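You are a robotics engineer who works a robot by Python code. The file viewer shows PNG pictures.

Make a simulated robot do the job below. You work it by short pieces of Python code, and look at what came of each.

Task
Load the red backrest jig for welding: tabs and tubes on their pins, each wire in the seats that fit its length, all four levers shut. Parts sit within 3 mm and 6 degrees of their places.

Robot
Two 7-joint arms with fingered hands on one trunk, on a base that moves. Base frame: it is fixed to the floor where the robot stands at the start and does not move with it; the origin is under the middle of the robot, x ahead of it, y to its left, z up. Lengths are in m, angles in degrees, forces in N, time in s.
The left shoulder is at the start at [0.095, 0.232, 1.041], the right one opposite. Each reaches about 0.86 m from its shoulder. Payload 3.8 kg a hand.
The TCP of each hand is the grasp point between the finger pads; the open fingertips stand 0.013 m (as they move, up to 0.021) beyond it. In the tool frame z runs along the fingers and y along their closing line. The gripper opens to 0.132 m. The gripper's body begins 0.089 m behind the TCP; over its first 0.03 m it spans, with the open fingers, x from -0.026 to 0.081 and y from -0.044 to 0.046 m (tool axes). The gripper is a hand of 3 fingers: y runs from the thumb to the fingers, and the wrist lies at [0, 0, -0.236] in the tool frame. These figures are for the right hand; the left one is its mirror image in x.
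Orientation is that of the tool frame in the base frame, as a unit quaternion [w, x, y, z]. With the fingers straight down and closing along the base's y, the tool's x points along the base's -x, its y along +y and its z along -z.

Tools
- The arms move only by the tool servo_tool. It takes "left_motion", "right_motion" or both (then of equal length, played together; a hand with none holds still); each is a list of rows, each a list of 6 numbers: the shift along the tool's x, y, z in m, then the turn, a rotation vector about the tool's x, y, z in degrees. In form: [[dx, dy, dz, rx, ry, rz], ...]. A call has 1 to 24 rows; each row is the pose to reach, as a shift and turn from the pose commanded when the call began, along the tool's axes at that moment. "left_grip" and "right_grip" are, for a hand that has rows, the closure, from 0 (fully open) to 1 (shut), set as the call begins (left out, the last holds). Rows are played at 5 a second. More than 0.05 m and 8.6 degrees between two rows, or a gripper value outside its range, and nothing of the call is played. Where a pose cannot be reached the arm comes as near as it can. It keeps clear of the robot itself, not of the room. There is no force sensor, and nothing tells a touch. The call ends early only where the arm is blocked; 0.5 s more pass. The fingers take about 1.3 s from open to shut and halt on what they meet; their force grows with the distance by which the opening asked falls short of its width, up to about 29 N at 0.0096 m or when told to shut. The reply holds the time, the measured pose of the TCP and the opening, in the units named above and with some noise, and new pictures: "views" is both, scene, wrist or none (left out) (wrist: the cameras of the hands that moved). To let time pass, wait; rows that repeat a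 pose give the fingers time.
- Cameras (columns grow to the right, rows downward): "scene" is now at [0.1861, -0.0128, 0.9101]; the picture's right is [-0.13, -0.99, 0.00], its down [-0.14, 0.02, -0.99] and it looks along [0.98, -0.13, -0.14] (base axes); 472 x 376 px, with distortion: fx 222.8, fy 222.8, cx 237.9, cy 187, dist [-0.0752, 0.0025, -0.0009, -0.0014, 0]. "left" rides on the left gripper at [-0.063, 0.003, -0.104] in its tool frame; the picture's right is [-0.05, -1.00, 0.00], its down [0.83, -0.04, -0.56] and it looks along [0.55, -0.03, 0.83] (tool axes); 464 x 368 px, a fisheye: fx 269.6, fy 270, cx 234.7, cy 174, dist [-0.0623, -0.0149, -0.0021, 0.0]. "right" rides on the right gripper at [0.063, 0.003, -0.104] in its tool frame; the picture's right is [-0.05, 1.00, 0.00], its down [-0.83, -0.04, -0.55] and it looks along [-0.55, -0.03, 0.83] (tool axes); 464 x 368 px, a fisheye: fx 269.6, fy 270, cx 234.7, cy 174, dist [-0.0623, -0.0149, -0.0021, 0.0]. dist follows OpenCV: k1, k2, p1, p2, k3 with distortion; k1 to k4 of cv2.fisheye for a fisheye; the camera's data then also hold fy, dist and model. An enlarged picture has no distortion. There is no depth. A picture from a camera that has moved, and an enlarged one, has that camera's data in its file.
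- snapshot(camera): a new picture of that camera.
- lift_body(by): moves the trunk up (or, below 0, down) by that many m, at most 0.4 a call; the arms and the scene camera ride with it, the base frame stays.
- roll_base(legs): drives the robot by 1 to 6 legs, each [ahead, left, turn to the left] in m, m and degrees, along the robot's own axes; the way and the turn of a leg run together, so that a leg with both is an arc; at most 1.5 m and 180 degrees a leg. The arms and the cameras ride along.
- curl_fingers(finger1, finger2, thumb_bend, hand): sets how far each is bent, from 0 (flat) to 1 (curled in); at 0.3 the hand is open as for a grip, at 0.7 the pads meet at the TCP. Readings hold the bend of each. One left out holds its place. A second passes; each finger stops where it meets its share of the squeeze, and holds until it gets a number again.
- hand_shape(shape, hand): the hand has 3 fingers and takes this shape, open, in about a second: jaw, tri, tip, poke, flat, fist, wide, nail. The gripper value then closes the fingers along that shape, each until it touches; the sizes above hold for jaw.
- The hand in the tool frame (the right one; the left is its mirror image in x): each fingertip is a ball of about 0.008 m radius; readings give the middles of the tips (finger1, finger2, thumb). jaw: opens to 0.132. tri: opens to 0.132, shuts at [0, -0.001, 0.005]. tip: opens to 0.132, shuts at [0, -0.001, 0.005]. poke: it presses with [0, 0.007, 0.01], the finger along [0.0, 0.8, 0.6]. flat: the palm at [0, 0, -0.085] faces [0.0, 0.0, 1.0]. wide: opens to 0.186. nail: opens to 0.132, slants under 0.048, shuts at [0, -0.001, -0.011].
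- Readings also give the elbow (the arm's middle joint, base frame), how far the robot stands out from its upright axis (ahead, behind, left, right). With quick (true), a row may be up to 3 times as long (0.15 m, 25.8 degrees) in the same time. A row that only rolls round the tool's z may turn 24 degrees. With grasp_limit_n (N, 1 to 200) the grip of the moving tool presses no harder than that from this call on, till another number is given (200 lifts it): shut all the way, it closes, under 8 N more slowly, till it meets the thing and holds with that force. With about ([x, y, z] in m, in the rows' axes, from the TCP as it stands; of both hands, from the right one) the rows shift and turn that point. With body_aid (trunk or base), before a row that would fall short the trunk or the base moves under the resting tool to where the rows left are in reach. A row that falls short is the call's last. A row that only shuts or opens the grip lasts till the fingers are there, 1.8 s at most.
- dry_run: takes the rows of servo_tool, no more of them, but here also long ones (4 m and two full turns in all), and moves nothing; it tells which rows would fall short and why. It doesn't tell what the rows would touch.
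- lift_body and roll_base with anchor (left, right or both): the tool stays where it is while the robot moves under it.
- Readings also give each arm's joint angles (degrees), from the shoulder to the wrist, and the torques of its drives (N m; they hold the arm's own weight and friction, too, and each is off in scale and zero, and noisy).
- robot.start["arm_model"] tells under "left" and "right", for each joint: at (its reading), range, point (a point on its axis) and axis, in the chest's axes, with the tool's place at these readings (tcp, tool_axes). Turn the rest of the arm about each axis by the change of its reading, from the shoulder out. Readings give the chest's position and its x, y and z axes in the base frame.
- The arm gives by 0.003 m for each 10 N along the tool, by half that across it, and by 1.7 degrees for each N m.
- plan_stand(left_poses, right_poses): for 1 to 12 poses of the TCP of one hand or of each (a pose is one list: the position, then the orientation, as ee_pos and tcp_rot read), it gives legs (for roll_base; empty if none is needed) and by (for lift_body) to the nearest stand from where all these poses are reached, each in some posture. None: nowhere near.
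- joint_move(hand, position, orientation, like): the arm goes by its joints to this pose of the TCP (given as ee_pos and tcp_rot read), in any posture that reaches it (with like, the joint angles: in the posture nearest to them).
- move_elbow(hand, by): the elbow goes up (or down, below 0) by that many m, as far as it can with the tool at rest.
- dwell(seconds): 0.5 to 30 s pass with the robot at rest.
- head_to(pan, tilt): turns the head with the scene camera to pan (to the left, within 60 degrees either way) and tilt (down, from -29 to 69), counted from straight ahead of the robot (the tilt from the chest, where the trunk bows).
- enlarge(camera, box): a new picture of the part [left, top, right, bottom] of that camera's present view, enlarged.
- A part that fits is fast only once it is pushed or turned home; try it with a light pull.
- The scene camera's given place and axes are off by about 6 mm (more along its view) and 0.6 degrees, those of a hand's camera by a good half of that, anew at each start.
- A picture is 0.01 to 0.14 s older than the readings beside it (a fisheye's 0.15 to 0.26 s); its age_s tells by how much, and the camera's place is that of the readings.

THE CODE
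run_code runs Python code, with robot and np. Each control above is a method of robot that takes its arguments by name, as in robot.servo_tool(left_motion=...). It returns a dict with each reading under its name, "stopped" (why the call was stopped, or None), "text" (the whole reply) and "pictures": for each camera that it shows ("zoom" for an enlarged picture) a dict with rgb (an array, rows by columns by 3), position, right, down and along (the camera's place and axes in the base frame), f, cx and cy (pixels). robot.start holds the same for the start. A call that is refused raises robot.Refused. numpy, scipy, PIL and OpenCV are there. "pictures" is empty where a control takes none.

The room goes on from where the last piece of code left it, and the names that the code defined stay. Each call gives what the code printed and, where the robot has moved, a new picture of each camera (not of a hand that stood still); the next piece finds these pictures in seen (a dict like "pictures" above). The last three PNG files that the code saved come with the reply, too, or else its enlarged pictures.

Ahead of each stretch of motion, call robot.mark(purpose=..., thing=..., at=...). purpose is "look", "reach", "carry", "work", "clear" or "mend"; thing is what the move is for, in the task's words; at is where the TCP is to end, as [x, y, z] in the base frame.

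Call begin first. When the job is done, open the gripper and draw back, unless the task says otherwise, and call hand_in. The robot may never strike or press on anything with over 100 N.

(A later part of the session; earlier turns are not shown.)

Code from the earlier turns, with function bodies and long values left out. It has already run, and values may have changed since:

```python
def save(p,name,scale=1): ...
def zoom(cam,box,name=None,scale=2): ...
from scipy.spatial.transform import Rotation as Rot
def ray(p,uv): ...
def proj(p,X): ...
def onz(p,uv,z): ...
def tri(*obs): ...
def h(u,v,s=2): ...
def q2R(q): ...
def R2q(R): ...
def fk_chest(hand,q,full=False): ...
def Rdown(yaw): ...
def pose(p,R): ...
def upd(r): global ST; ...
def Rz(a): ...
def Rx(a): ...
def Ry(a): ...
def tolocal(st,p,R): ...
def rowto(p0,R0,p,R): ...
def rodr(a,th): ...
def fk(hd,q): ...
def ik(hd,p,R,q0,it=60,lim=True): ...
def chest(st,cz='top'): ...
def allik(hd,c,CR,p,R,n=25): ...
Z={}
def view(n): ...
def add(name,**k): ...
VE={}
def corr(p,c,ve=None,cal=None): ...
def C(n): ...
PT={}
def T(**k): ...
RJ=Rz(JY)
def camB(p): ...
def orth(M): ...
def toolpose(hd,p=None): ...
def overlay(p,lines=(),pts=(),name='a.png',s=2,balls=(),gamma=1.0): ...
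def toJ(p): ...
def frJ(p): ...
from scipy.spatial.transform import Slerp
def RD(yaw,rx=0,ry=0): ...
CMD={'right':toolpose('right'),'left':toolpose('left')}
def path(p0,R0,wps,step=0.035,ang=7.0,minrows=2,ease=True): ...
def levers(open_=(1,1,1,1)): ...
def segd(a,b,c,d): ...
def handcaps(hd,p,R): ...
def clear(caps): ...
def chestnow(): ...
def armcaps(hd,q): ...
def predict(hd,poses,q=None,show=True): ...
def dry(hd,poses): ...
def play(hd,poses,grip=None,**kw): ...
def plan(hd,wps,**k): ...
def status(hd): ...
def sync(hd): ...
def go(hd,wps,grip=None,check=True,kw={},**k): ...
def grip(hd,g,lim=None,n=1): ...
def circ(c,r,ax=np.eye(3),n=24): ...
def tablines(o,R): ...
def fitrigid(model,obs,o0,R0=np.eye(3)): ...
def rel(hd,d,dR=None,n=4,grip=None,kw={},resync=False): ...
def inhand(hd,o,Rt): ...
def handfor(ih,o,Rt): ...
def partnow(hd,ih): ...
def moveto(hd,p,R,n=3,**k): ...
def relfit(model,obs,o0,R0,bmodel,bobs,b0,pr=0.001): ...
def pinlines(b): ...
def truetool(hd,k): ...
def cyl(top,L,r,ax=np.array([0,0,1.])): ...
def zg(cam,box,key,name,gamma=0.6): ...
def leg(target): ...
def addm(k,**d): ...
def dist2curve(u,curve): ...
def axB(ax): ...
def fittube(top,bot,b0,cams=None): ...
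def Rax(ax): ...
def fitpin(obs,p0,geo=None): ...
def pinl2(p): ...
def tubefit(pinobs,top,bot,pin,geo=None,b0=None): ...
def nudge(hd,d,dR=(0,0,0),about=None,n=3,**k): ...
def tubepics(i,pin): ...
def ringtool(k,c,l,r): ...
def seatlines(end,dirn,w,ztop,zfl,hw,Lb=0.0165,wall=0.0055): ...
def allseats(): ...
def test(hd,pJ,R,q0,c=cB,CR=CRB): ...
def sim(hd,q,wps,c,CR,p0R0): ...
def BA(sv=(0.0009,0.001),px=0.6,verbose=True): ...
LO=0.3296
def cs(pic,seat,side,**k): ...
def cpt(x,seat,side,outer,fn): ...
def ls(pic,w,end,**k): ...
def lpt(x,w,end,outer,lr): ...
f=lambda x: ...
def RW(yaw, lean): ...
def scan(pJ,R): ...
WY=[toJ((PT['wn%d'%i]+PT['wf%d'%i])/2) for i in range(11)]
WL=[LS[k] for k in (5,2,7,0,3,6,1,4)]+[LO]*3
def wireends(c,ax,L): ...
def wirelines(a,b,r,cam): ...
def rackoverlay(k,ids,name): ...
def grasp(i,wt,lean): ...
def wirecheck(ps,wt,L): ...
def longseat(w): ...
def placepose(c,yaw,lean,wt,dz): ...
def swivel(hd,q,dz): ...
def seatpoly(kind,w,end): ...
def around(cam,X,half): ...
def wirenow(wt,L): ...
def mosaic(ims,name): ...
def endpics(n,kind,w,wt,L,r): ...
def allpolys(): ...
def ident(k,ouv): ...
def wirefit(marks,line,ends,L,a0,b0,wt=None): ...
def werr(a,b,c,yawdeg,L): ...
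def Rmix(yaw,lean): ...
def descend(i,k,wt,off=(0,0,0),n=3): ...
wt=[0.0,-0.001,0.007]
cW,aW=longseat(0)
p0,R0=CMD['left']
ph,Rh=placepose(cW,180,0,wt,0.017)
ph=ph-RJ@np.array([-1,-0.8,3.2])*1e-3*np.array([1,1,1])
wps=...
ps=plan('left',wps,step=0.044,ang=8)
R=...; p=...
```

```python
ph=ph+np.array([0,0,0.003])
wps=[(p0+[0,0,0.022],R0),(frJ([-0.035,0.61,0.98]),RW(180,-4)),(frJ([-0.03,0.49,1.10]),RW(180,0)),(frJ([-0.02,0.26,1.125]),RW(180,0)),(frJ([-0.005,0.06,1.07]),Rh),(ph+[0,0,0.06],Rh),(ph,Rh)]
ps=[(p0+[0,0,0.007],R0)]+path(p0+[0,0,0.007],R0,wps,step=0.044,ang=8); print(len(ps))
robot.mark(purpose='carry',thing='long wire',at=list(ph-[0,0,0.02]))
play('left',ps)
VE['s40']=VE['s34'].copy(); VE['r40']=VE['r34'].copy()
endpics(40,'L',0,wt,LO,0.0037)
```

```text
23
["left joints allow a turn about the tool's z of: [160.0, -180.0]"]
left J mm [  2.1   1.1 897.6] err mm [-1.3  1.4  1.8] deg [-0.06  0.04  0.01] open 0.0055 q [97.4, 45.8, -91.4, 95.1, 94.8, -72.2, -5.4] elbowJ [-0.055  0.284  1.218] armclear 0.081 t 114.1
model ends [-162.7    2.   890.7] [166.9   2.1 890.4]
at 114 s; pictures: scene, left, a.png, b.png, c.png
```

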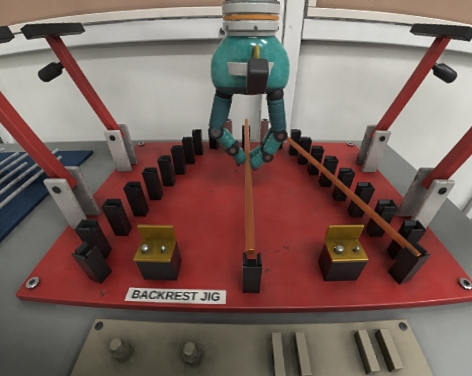

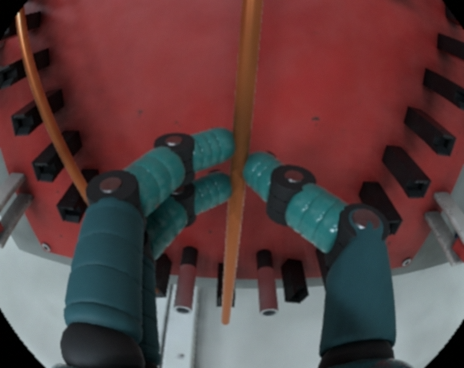

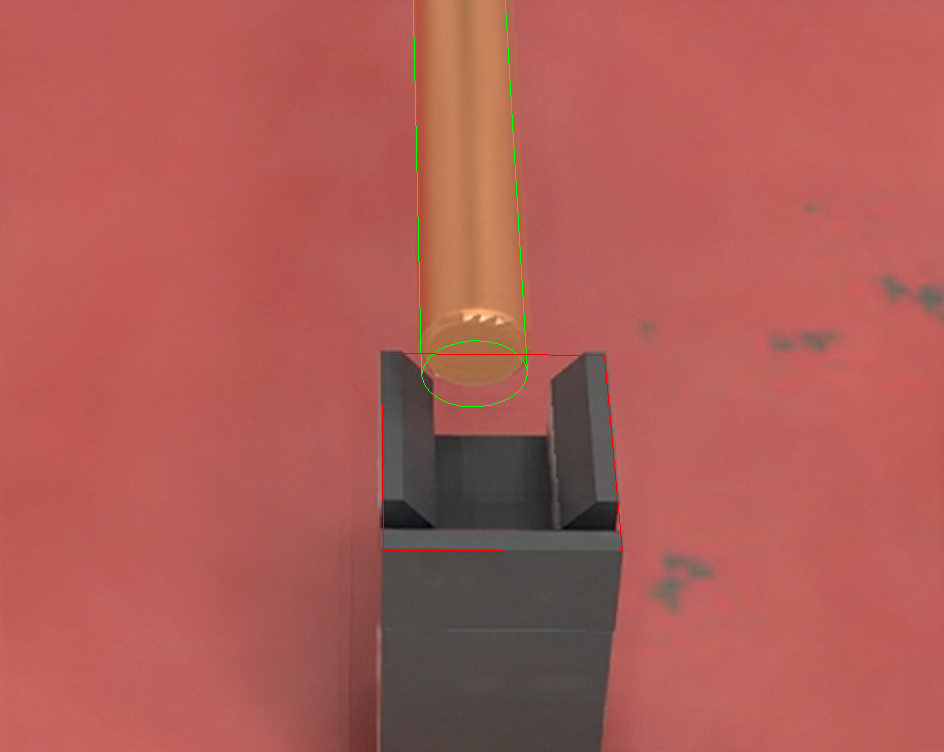

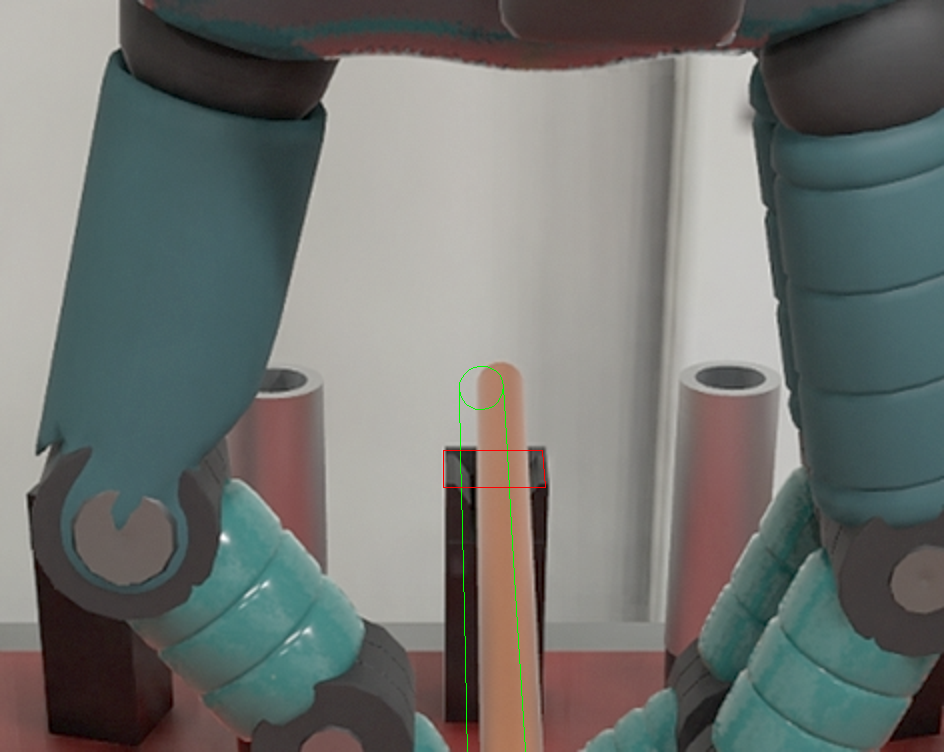

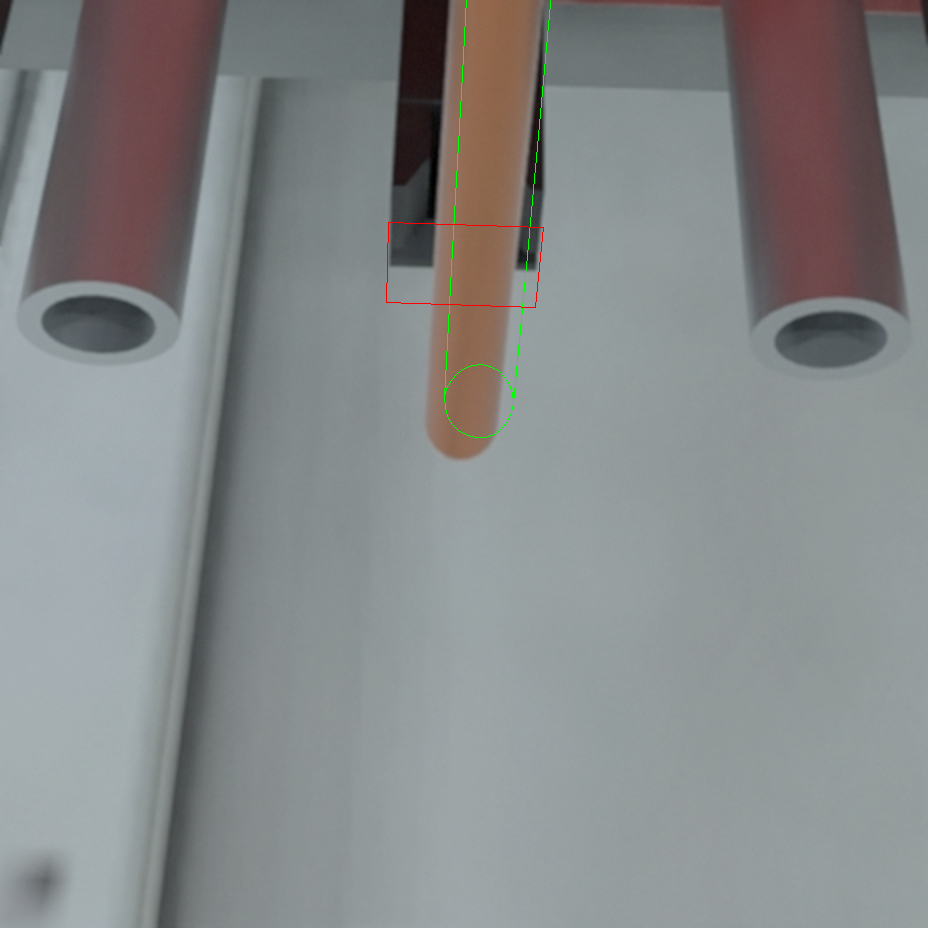

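```python
print([k for k in PT.keys()][:80])
for k in ('s40b','l40b'):
    print(k,toJ(Z[k]['position']).round(4),Z[k]['f'],Z[k].get('age_s'))
a0,b0=wirenow(wt,LO); print(toJ(a0),toJ(b0))
VE['s41']=VE['s34'].copy(); VE['r41']=VE['r34'].copy()
endpics(41,'L',0,wt,LO,0.0037)
```

```text
['rsFL', 'rsFR', 'rsBL', 'rsBR', 'trFL', 'trBL', 'trFR', 'trBR', 'bolt1', 'bolt2', 'bolt3', 'bolt4', 't1', 't2', 'spot', 'pLb', 'pLs', 'pRb', 'pRs', 'tpL', 'tpR', 'wn0', 'wf0', 'wn1', 'wf1', 'wn2', 'wf2', 'wn3', 'wf3', 'wn4', 'wf4', 'wn5', 'wf5', 'wn6', 'wf6', 'wn7', 'wf7', 'tBbig', 'tBsm', 'tAbig', 'tAsm', 'bRNL', 'bRFL', 'bRNR', 'wn8', 'wn9', 'wn10', 'bFR', 'bFL', 'wf8', 'wf9', 'wf10', 'bBR', 'spot2', 'fmA', 'fmB']
s40b [-0.2791  0.0128  1.0449] 1362.3 0.053
l40b [-0.061  -0.0019  0.9985] 1003.5 0.233
[-0.1627  0.002   0.8907] [0.1669 0.0021 0.8904]
model ends [-162.7    2.   890.7] [166.9   2.1 890.4]
at 114 s; pictures: a.png, b.png, c.png
```

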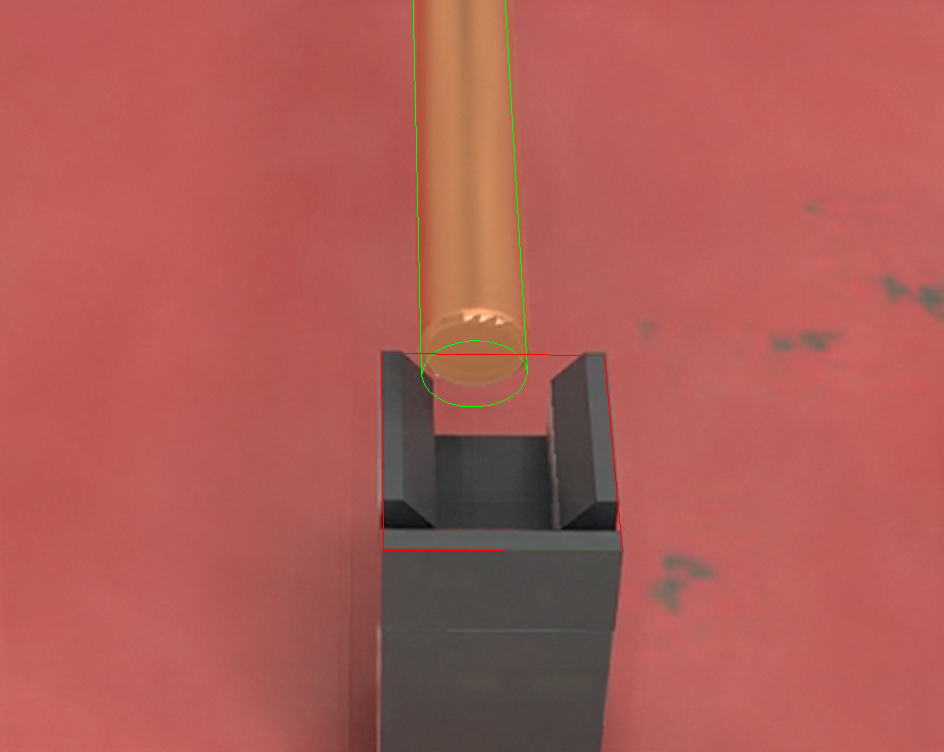

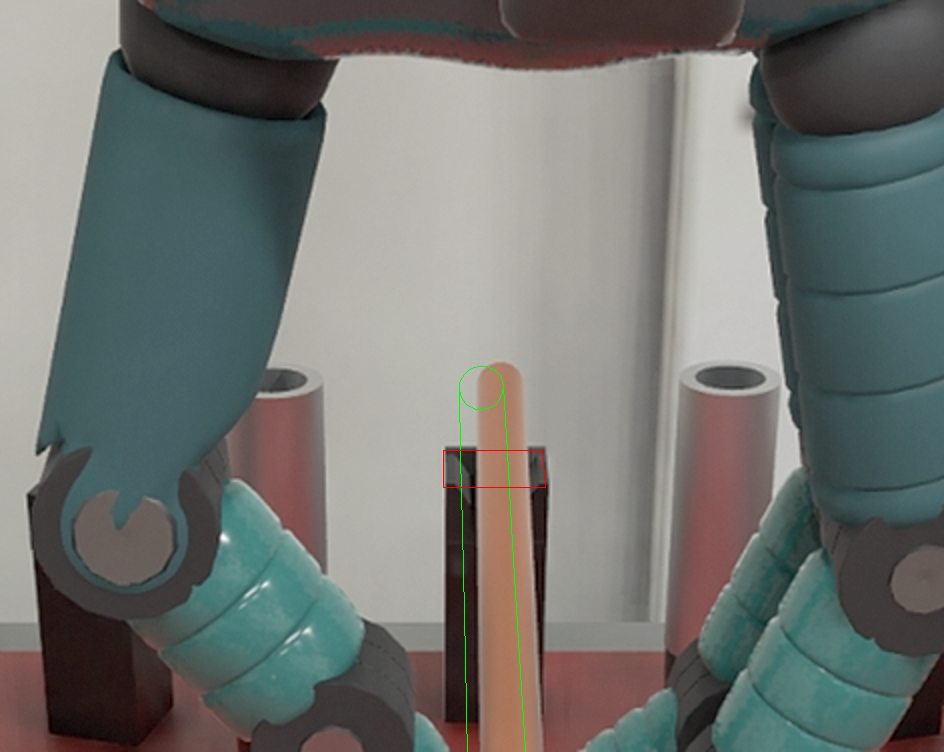

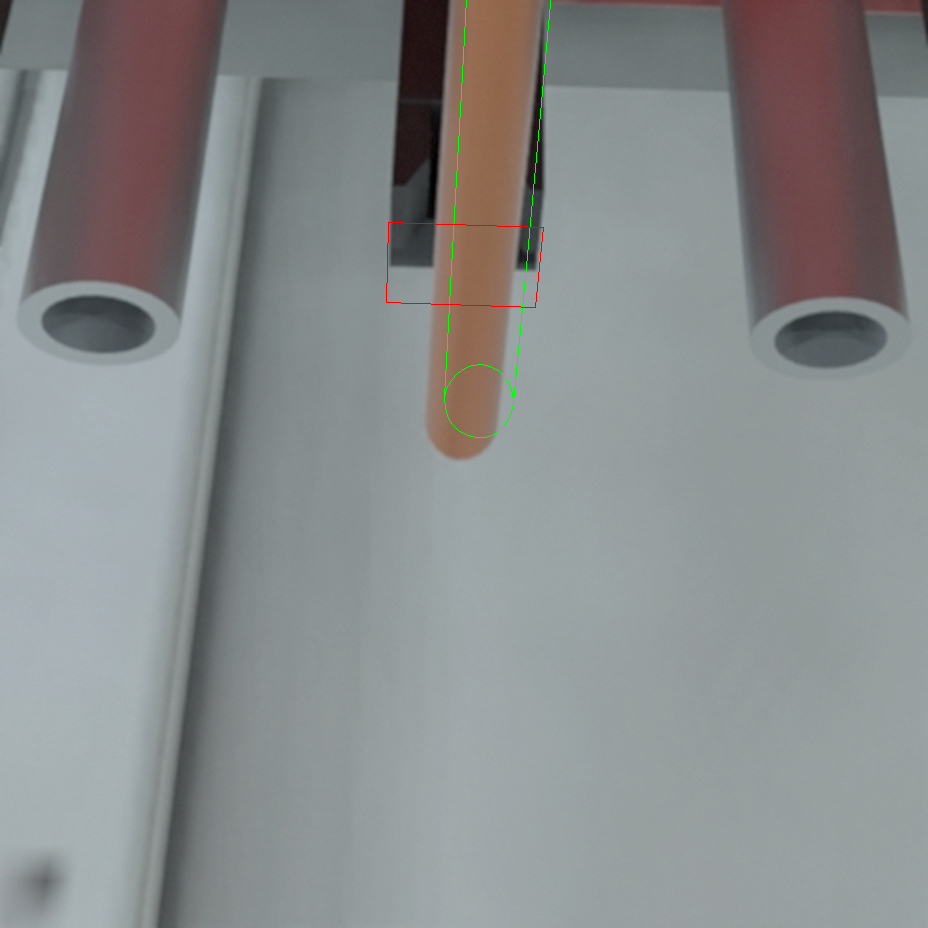

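```python
k='l41b'; cam=C(k); print({n:(np.round(v@RJ,3) if n in('right','down','along') else v) for n,v in Z[k].items() if n not in('rgb',)}, Z[k]['rgb'].shape, VE.get('l41'))
P=seatpoly('L',0,1)[0]; print(toJ(P).round(4) if P.ndim==1 else [toJ(x).round(4) for x in P]); print((np.array(proj(cam,P))+.5)*2-.5)
for n in ('tpL','tpR'): 
    X=toJ(PT[n]); X[2]=0.90; print(X,(np.array(proj(cam,frJ(X)))+.5)*2-.5)
Z['l41c']=zoom('left',[20,120,440,368]); overlay(C('l41c'),allpolys() if callable(allpolys) else [],name='a.png',gamma=0.7)
```

```text
{'position': array([ 0.7515, -0.3631,  0.9985]), 'right': array([-0.052,  0.999, -0.001]), 'down': array([0.831, 0.044, 0.554]), 'along': array([ 0.554,  0.029, -0.832]), 'f': 1003.5, 'cx': 269.3, 'cy': -416.1, 'age_s': 0.233} (464, 464, 3) None
[array([0.1728, 0.0084, 0.8774]), array([ 0.1728, -0.0087,  0.8774]), array([ 0.1559, -0.0087,  0.8774]), array([0.1559, 0.0084, 0.8774]), array([0.1728, 0.0084, 0.8774])]
[[535.154  307.1685]
 [386.3972 302.6375]
 [388.0397 222.647 ]
 [543.0752 227.5339]
 [535.154  307.1685]]
[0.1385 0.0359 0.9   ] [837.4121 371.3056]
[ 0.1383 -0.0361  0.9   ] [ 87.1953 347.8952]
at 114 s; pictures: a.png
```

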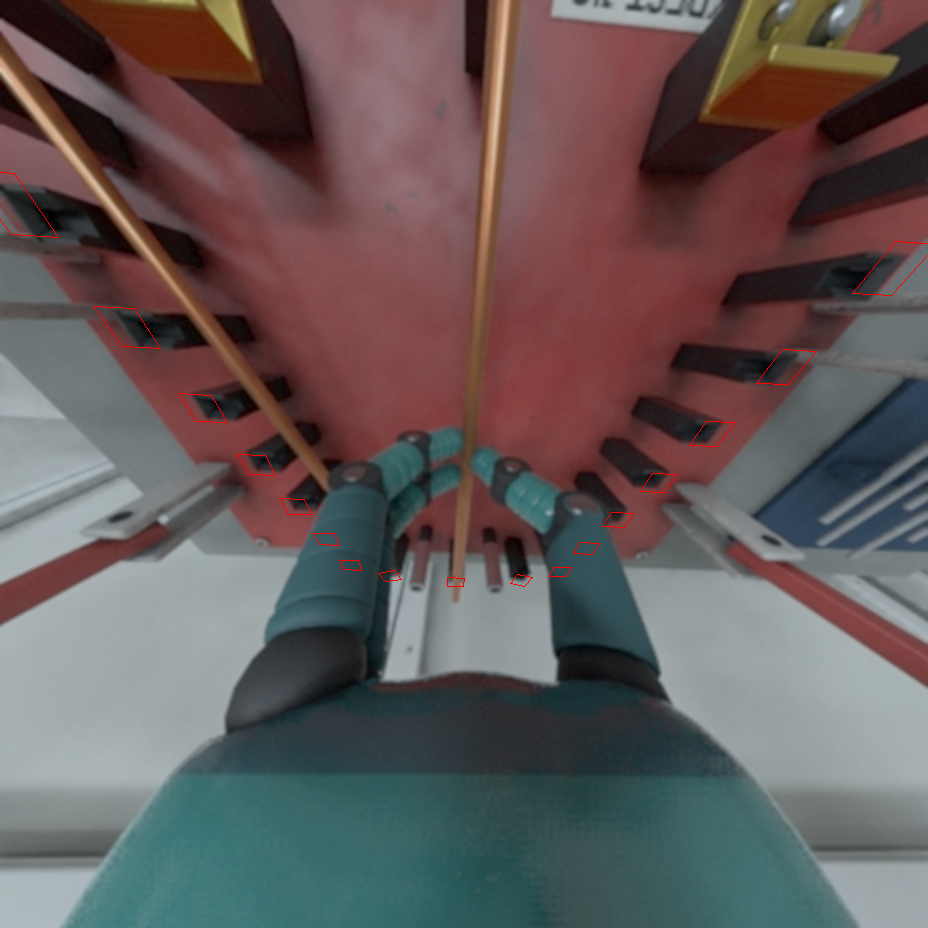

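```python
r=upd(robot.dwell(seconds=0.5)); print(r['text'][:200])
VE['s42']=VE['s34'].copy(); VE['r42']=VE['r34'].copy()
endpics(42,'L',0,wt,LO,0.0037); status('left')
```

```text
clock: 114.6
left_ee_pos: [0.8139, -0.3637, 0.8949]
left_tcp_rot: [0.0, 1.0, -0.027, 0.0]
left_opening: 0.0055
left_shape: jaw
left_bend: [0.7, 0.7, 0.68]
left_fingertips: [[-0.0118, 0.009, 0.0059], [
model ends [-162.7    2.3  890.6] [166.9   2.4 890.5]
left J mm [  2.1   1.3 897.6] err mm [-1.3  1.7  1.8] deg [-0.1   0.03  0.02] open 0.0055 q [97.4, 45.9, -91.4, 95.2, 94.8, -72.2, -5.4] elbowJ [-0.055  0.284  1.218] armclear 0.081 t 114.6
at 115 s; pictures: scene, a.png, b.png, c.png
```

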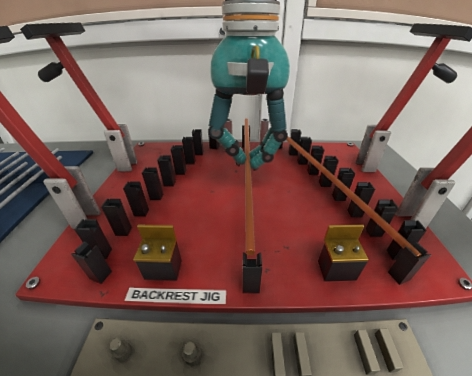

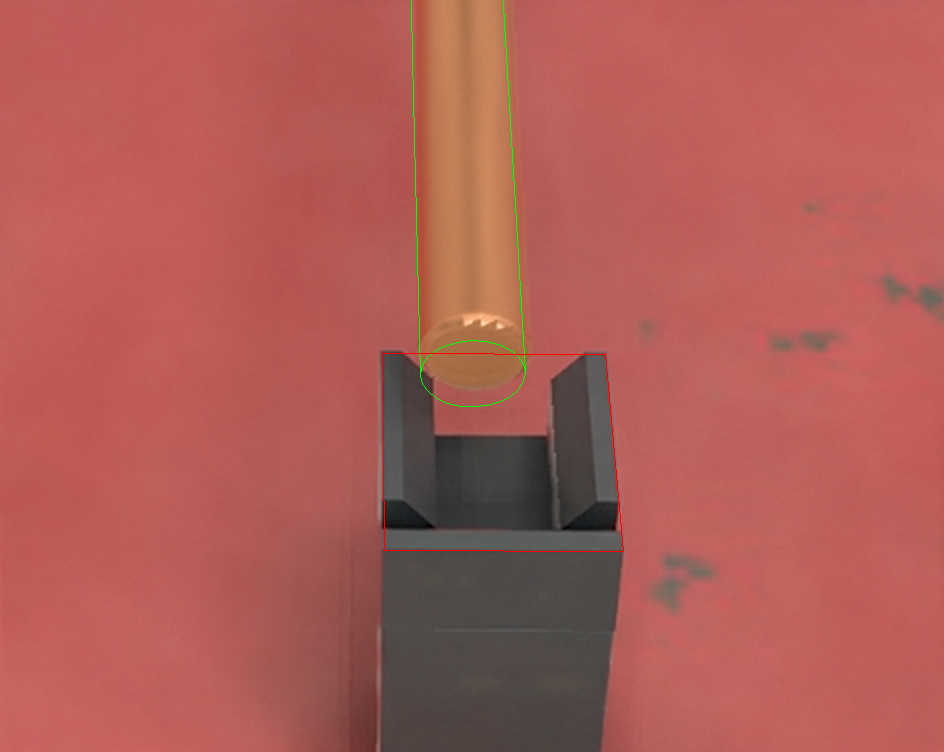

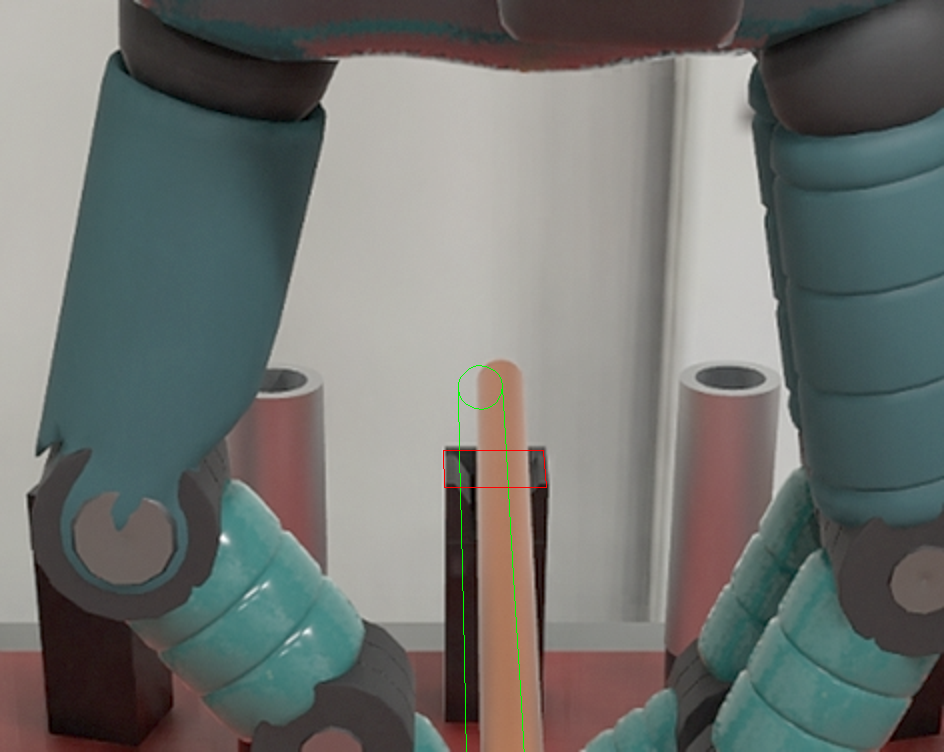

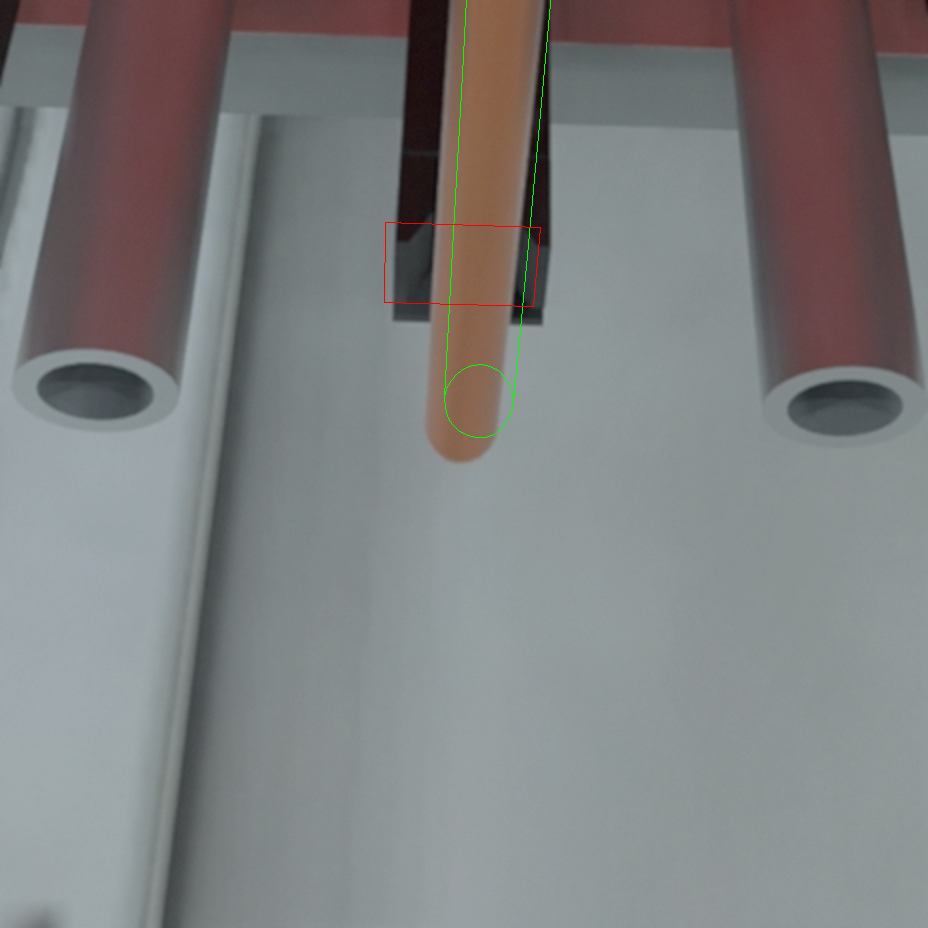

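```python
def settle(t=0.5): upd(robot.dwell(seconds=t))
def lower(d,dR,about=(0,0,-0.007),fr=((0.9,0.3),(1,0.6),(1,0.85),(1,1))):
    """lateral part and turn early, then straight down"""
    p0,R0=CMD['left']; d=np.array(d)*1e-3; rv=RJ@np.radians(dR); ab=RJ@np.array(about); ps=[]
    for f_,g_ in fr:
        Rm=Rot.from_rotvec(rv*f_).as_matrix(); ps.append((p0+ab-Rm@ab+RJ@(d*np.array([f_,f_,g_])),Rm@R0))
    return play('left',ps)
lower([-0.5,-0.8,-18.0],[0,0,0.5]); settle()
VE['s43']=VE['s34'].copy(); VE['r43']=VE['r34'].copy()
endpics(43,'L',0,wt,LO,0.0037)
```

```text
["left joints allow a turn about the tool's z of: [160.0, -180.0]"]
left J mm [  1.4   0.4 878.9] err mm [-1.5  1.5  1.1] deg [-0.07  0.05  0.09] open 0.0055 q [95.8, 44.7, -92.0, 94.1, 93.3, -71.0, -4.9] elbowJ [-0.055  0.277  1.207] armclear 0.071 t 115.7
model ends [-163.4   -0.3  872.1] [166.2   3.  871.8]
at 116 s; pictures: scene, left, a.png, b.png, c.png
```

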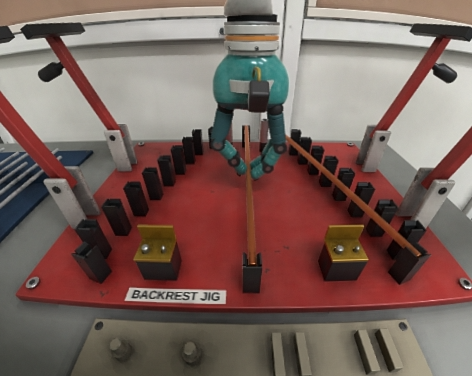

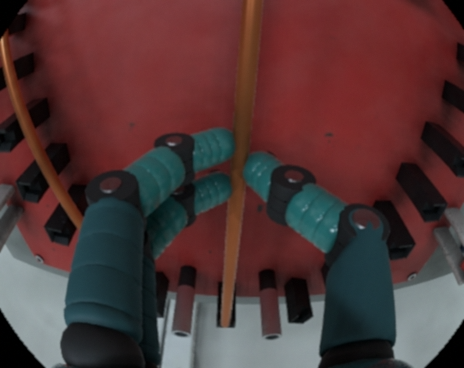

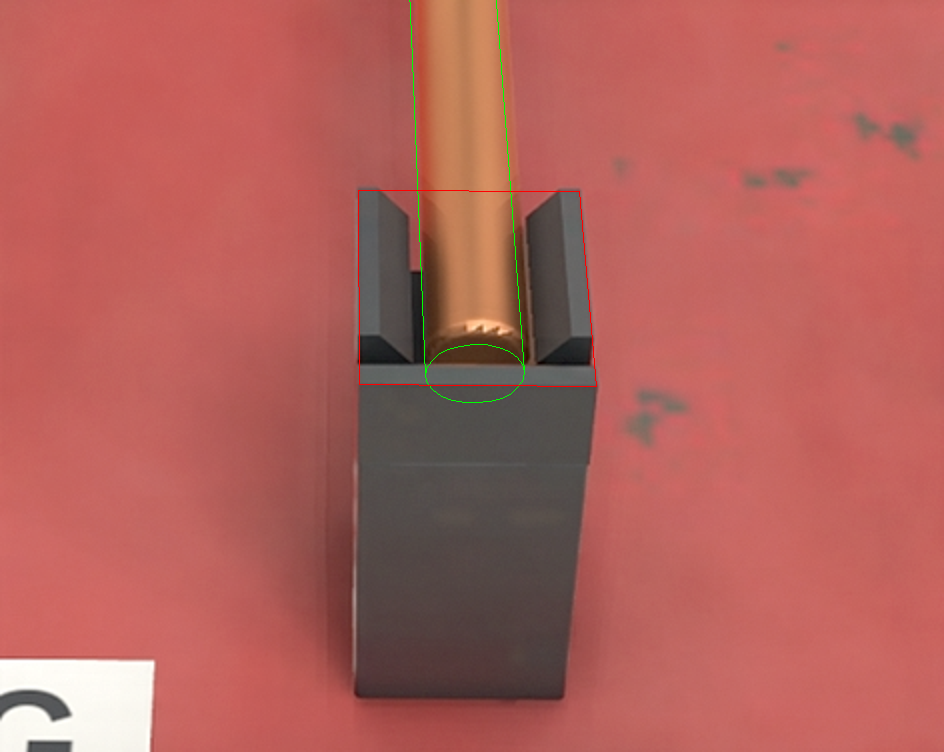

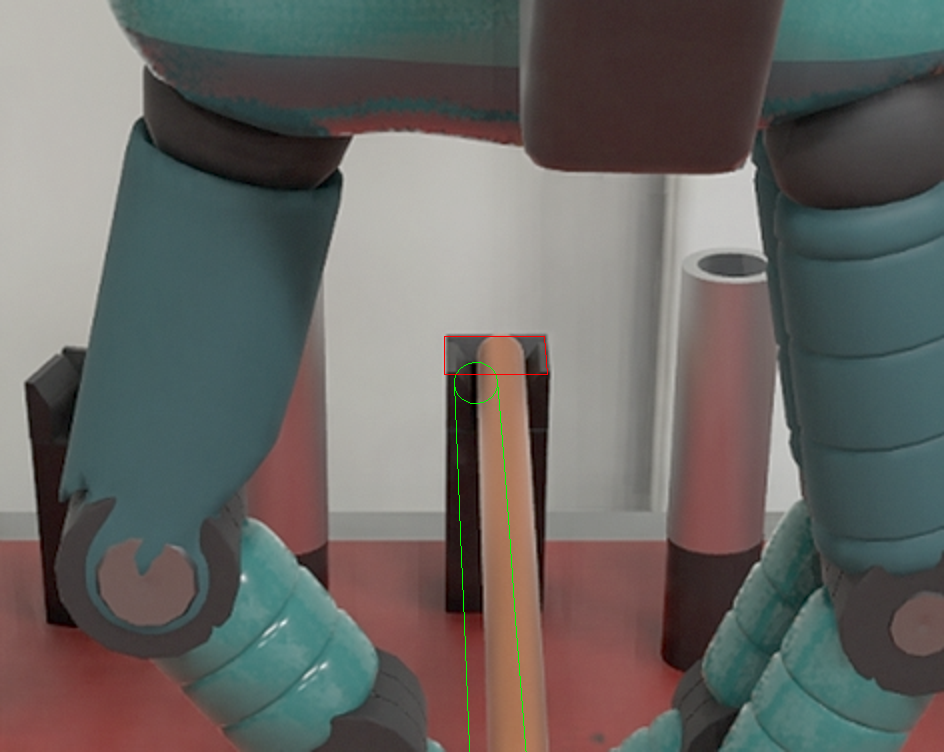

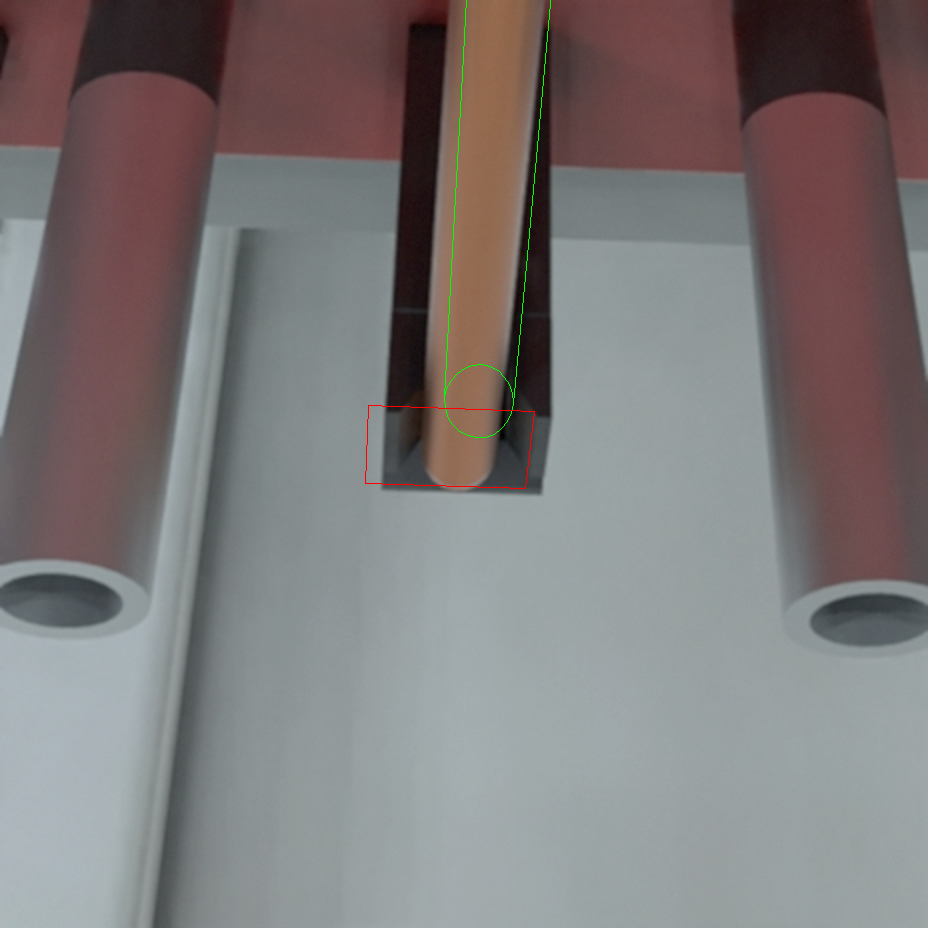

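```python
nudge('left',[-2.0,0,0],n=2)
robot.mark(purpose='clear',thing='long wire',at=list(CMD['left'][0]+[0,0,0.05]))
grip('left',0.885,n=2)
VE['s44']=VE['s34'].copy(); VE['r44']=VE['r34'].copy()
aS,bS=[frJ(cW+s_*Rz(aW)@np.array([LO/2,0,0])) for s_ in (1,-1)]
polys=[seatpoly('L',0,e_) for e_ in (1,-1)]
Z['s44a']=around('scene',aS,25); Z['s44b']=around('scene',bS,25); Z['l44a']=around('left',aS,40)
for k,nm in(('s44a','a.png'),('s44b','b.png'),('l44a','c.png')): overlay(C(k),wirelines(aS,bS,0.0037,C(k))+polys,name=nm,gamma=0.7)
```

```text
["left joints allow a turn about the tool's z of: [160.0, -180.0]"]
left J mm [  0.6  -2.6 878.5] err mm [-0.3 -1.4  0.7] deg [-0.07 -0.06  0.03] open 0.005 q [95.7, 44.7, -92.0, 94.4, 93.1, -70.9, -4.5] elbowJ [-0.052  0.279  1.207] armclear 0.070 t 116.8
open 0.0152 [[-0.012, 0.0137, 0.0053], [0.0128, 0.0152, 0.0046], [0.0002, -0.0169, 0.0038]] None
at 118 s; pictures: scene, left, a.png, b.png, c.png
```

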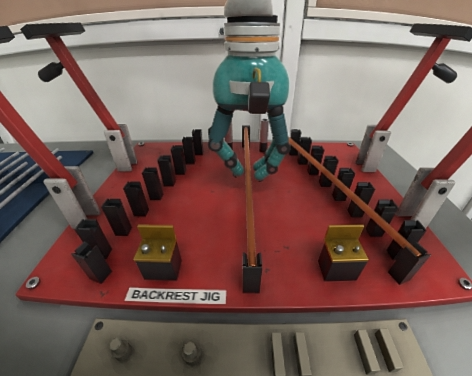

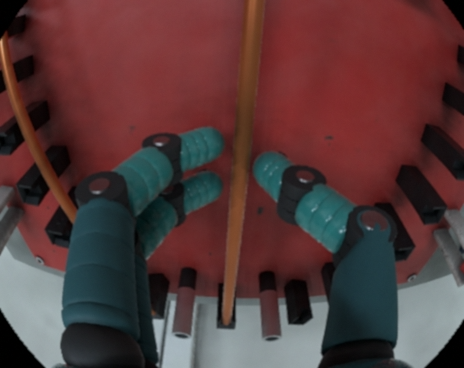

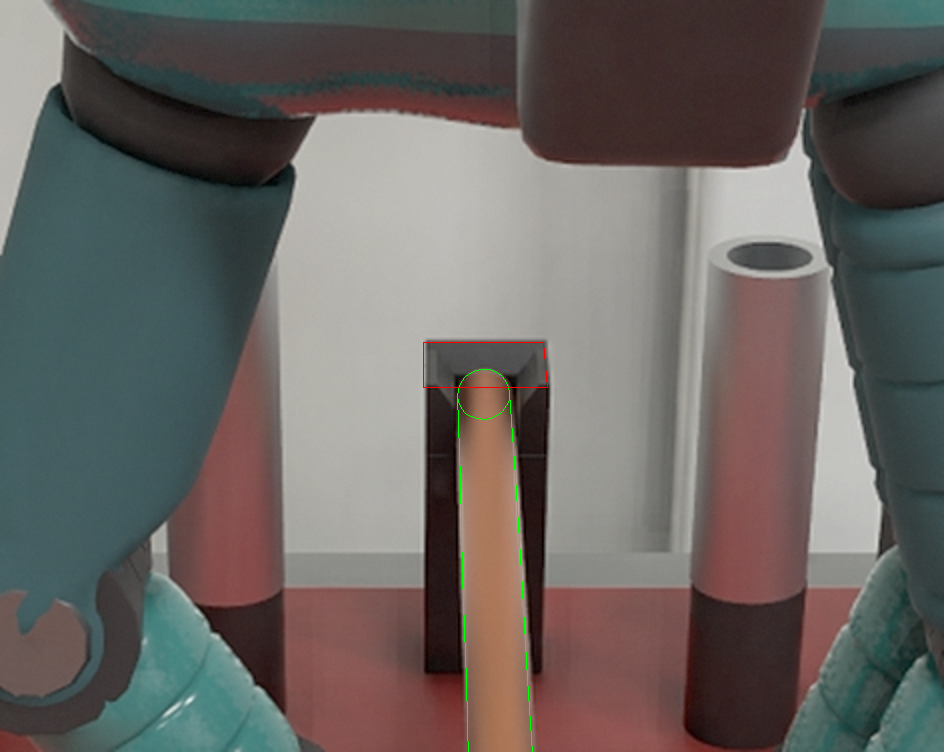

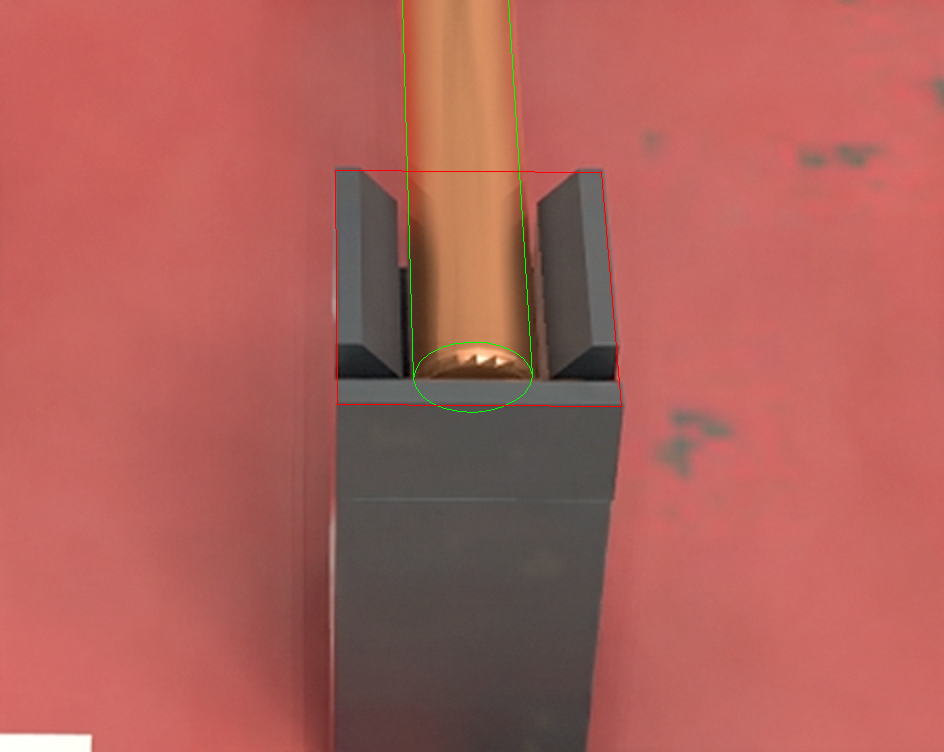

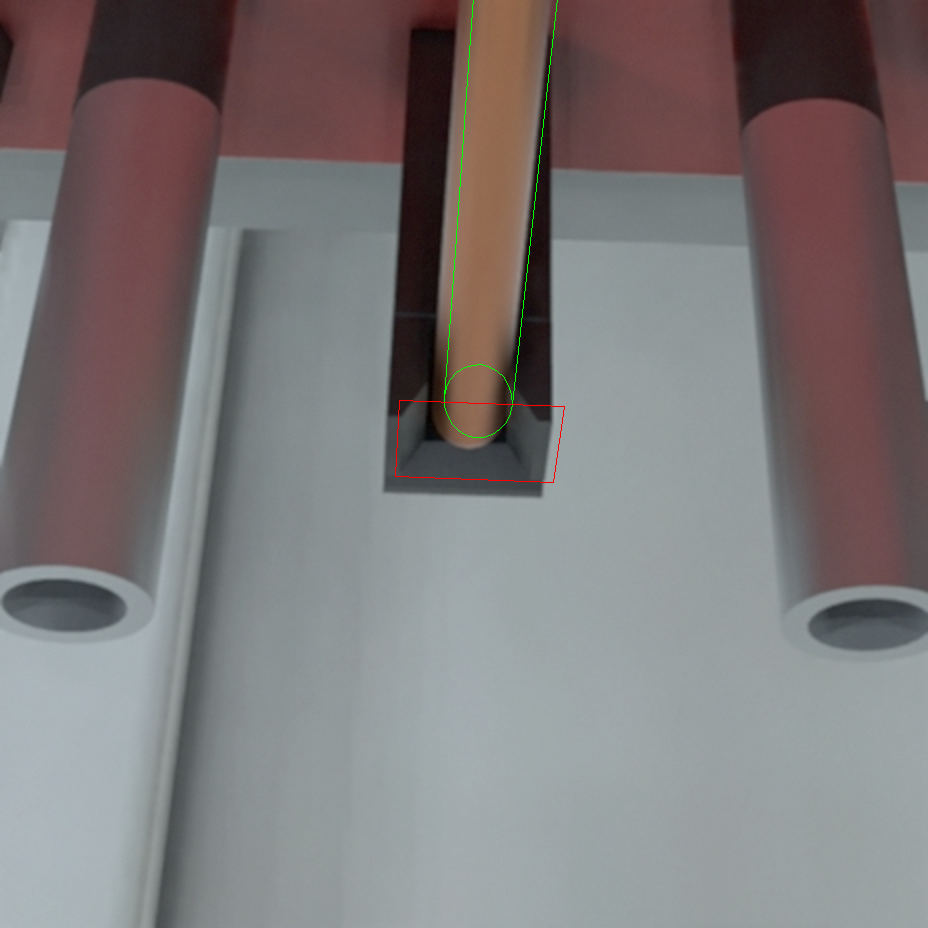

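```python
def torack(i,wt,lean,mid=None,go=True,hov=0.025):
    p0,R0=CMD['left']; pg,Rg=grasp(i,wt,lean); up=(-R0[:,2]+np.array([0,0,1.]));up/=np.linalg.norm(up); P0=toJ(p0); G=toJ(pg)
    sl=Slerp([0,1],Rot.from_matrix(np.array([R0,Rg]))); Ri=lambda f:sl(f).as_matrix()
    wps=[(p0+up*0.02,R0),(p0+up*0.07,Ri(0.03)),(frJ([P0[0]*0.7,max(P0[1]+0.03,0.09),1.07]),Ri(0.35)),(frJ([P0[0]*0.3-0.015,0.265,1.122]),Ri(0.7)),(frJ([G[0],max(0.40,G[1]-0.14),1.10]),Ri(0.93)),(pg-Rg[:,2]*0.12,Rg),(pg-Rg[:,2]*hov,Rg)]
    ps=plan('left',wps,step=0.046,ang=8); print(len(ps),'rows'); q=predict('left',ps); ok=dry('left',ps)
    hc=min(clear(handcaps('left',p,R)) for p,R in ps)
    if go and ok and hc>0.015:
        robot.mark(purpose='reach',thing='long wire' if i>7 else 'cross wire',at=list(pg)); play('left',ps); settle(); return True
    return ps
wt8=[0.0043,-0.001,0.0052]
out=torack(8,wt8,-10,go=False)
cW,aW=longseat(1); cW[2]=0.872
ph,Rh=placepose(cW,180+aW,30,[0.0043,-0.001,0.006],0.0)
print(toJ(ph),toJ(ph+Rh@[0,0,-0.236]),toJ(ph+Rh@[0,-0.0113,0.003]))
```

```text
23 rows
pred err 0.0001 armclear 0.083 handclear 0.027 q [  88.  113. -122.   79.  132.  -59. -110.] elbowJ [-0.284  0.56   1.271]
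23 rows: every row is in reach
[-0.0031  0.1128  0.8767] [-0.0381  0.0001  1.0811] [0.0002 0.1236 0.8797]
at 118 s; pictures: scene
```

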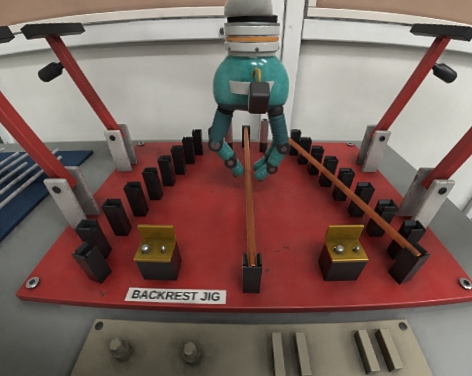

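```python
torack(8,wt8,-10)
def rackpics(n,i):
    ids=[j for j in (i-2,i-1,i) if j>=0]
    Z['l%da'%n]=zoom('left',[130,40,320,260]); rackoverlay('l%da'%n,ids,'a.png')
    Z['l%db'%n]=around('left',frJ(WY[i]+[WL[i]/2,0,0]),45); rackoverlay('l%db'%n,ids,'b.png')
    p,R=truetool('left','l%da'%n); print('reported',(R.T@(frJ(WY[i])-p)*1e3).round(1),'by cmd',(CMD['left'][1].T@(frJ(WY[i])-CMD['left'][0])*1e3).round(1))
rackpics(45,8)
```

```text
23 rows
pred err 0.0001 armclear 0.083 handclear 0.027 q [  88.  113. -122.   79.  132.  -59. -110.] elbowJ [-0.284  0.56   1.271]
23 rows: every row is in reach
["left joints allow a turn about the tool's z of: [60.0, -280.0]"]
left J mm [-43.6 612.8 883.7] err mm [-1.2  6.  -1.2] deg [-0.13  0.01  0.  ] open 0.0156 q [82.5, 112.1, -117.8, 77.7, 134.3, -58.6, -112.2] elbowJ [-0.28   0.557  1.266] armclear 0.204 t 123.2
reported [ 5.4  4.9 30.3] by cmd [ 4.3 -1.  30.2]
at 124 s; pictures: scene, left, a.png, b.png
```

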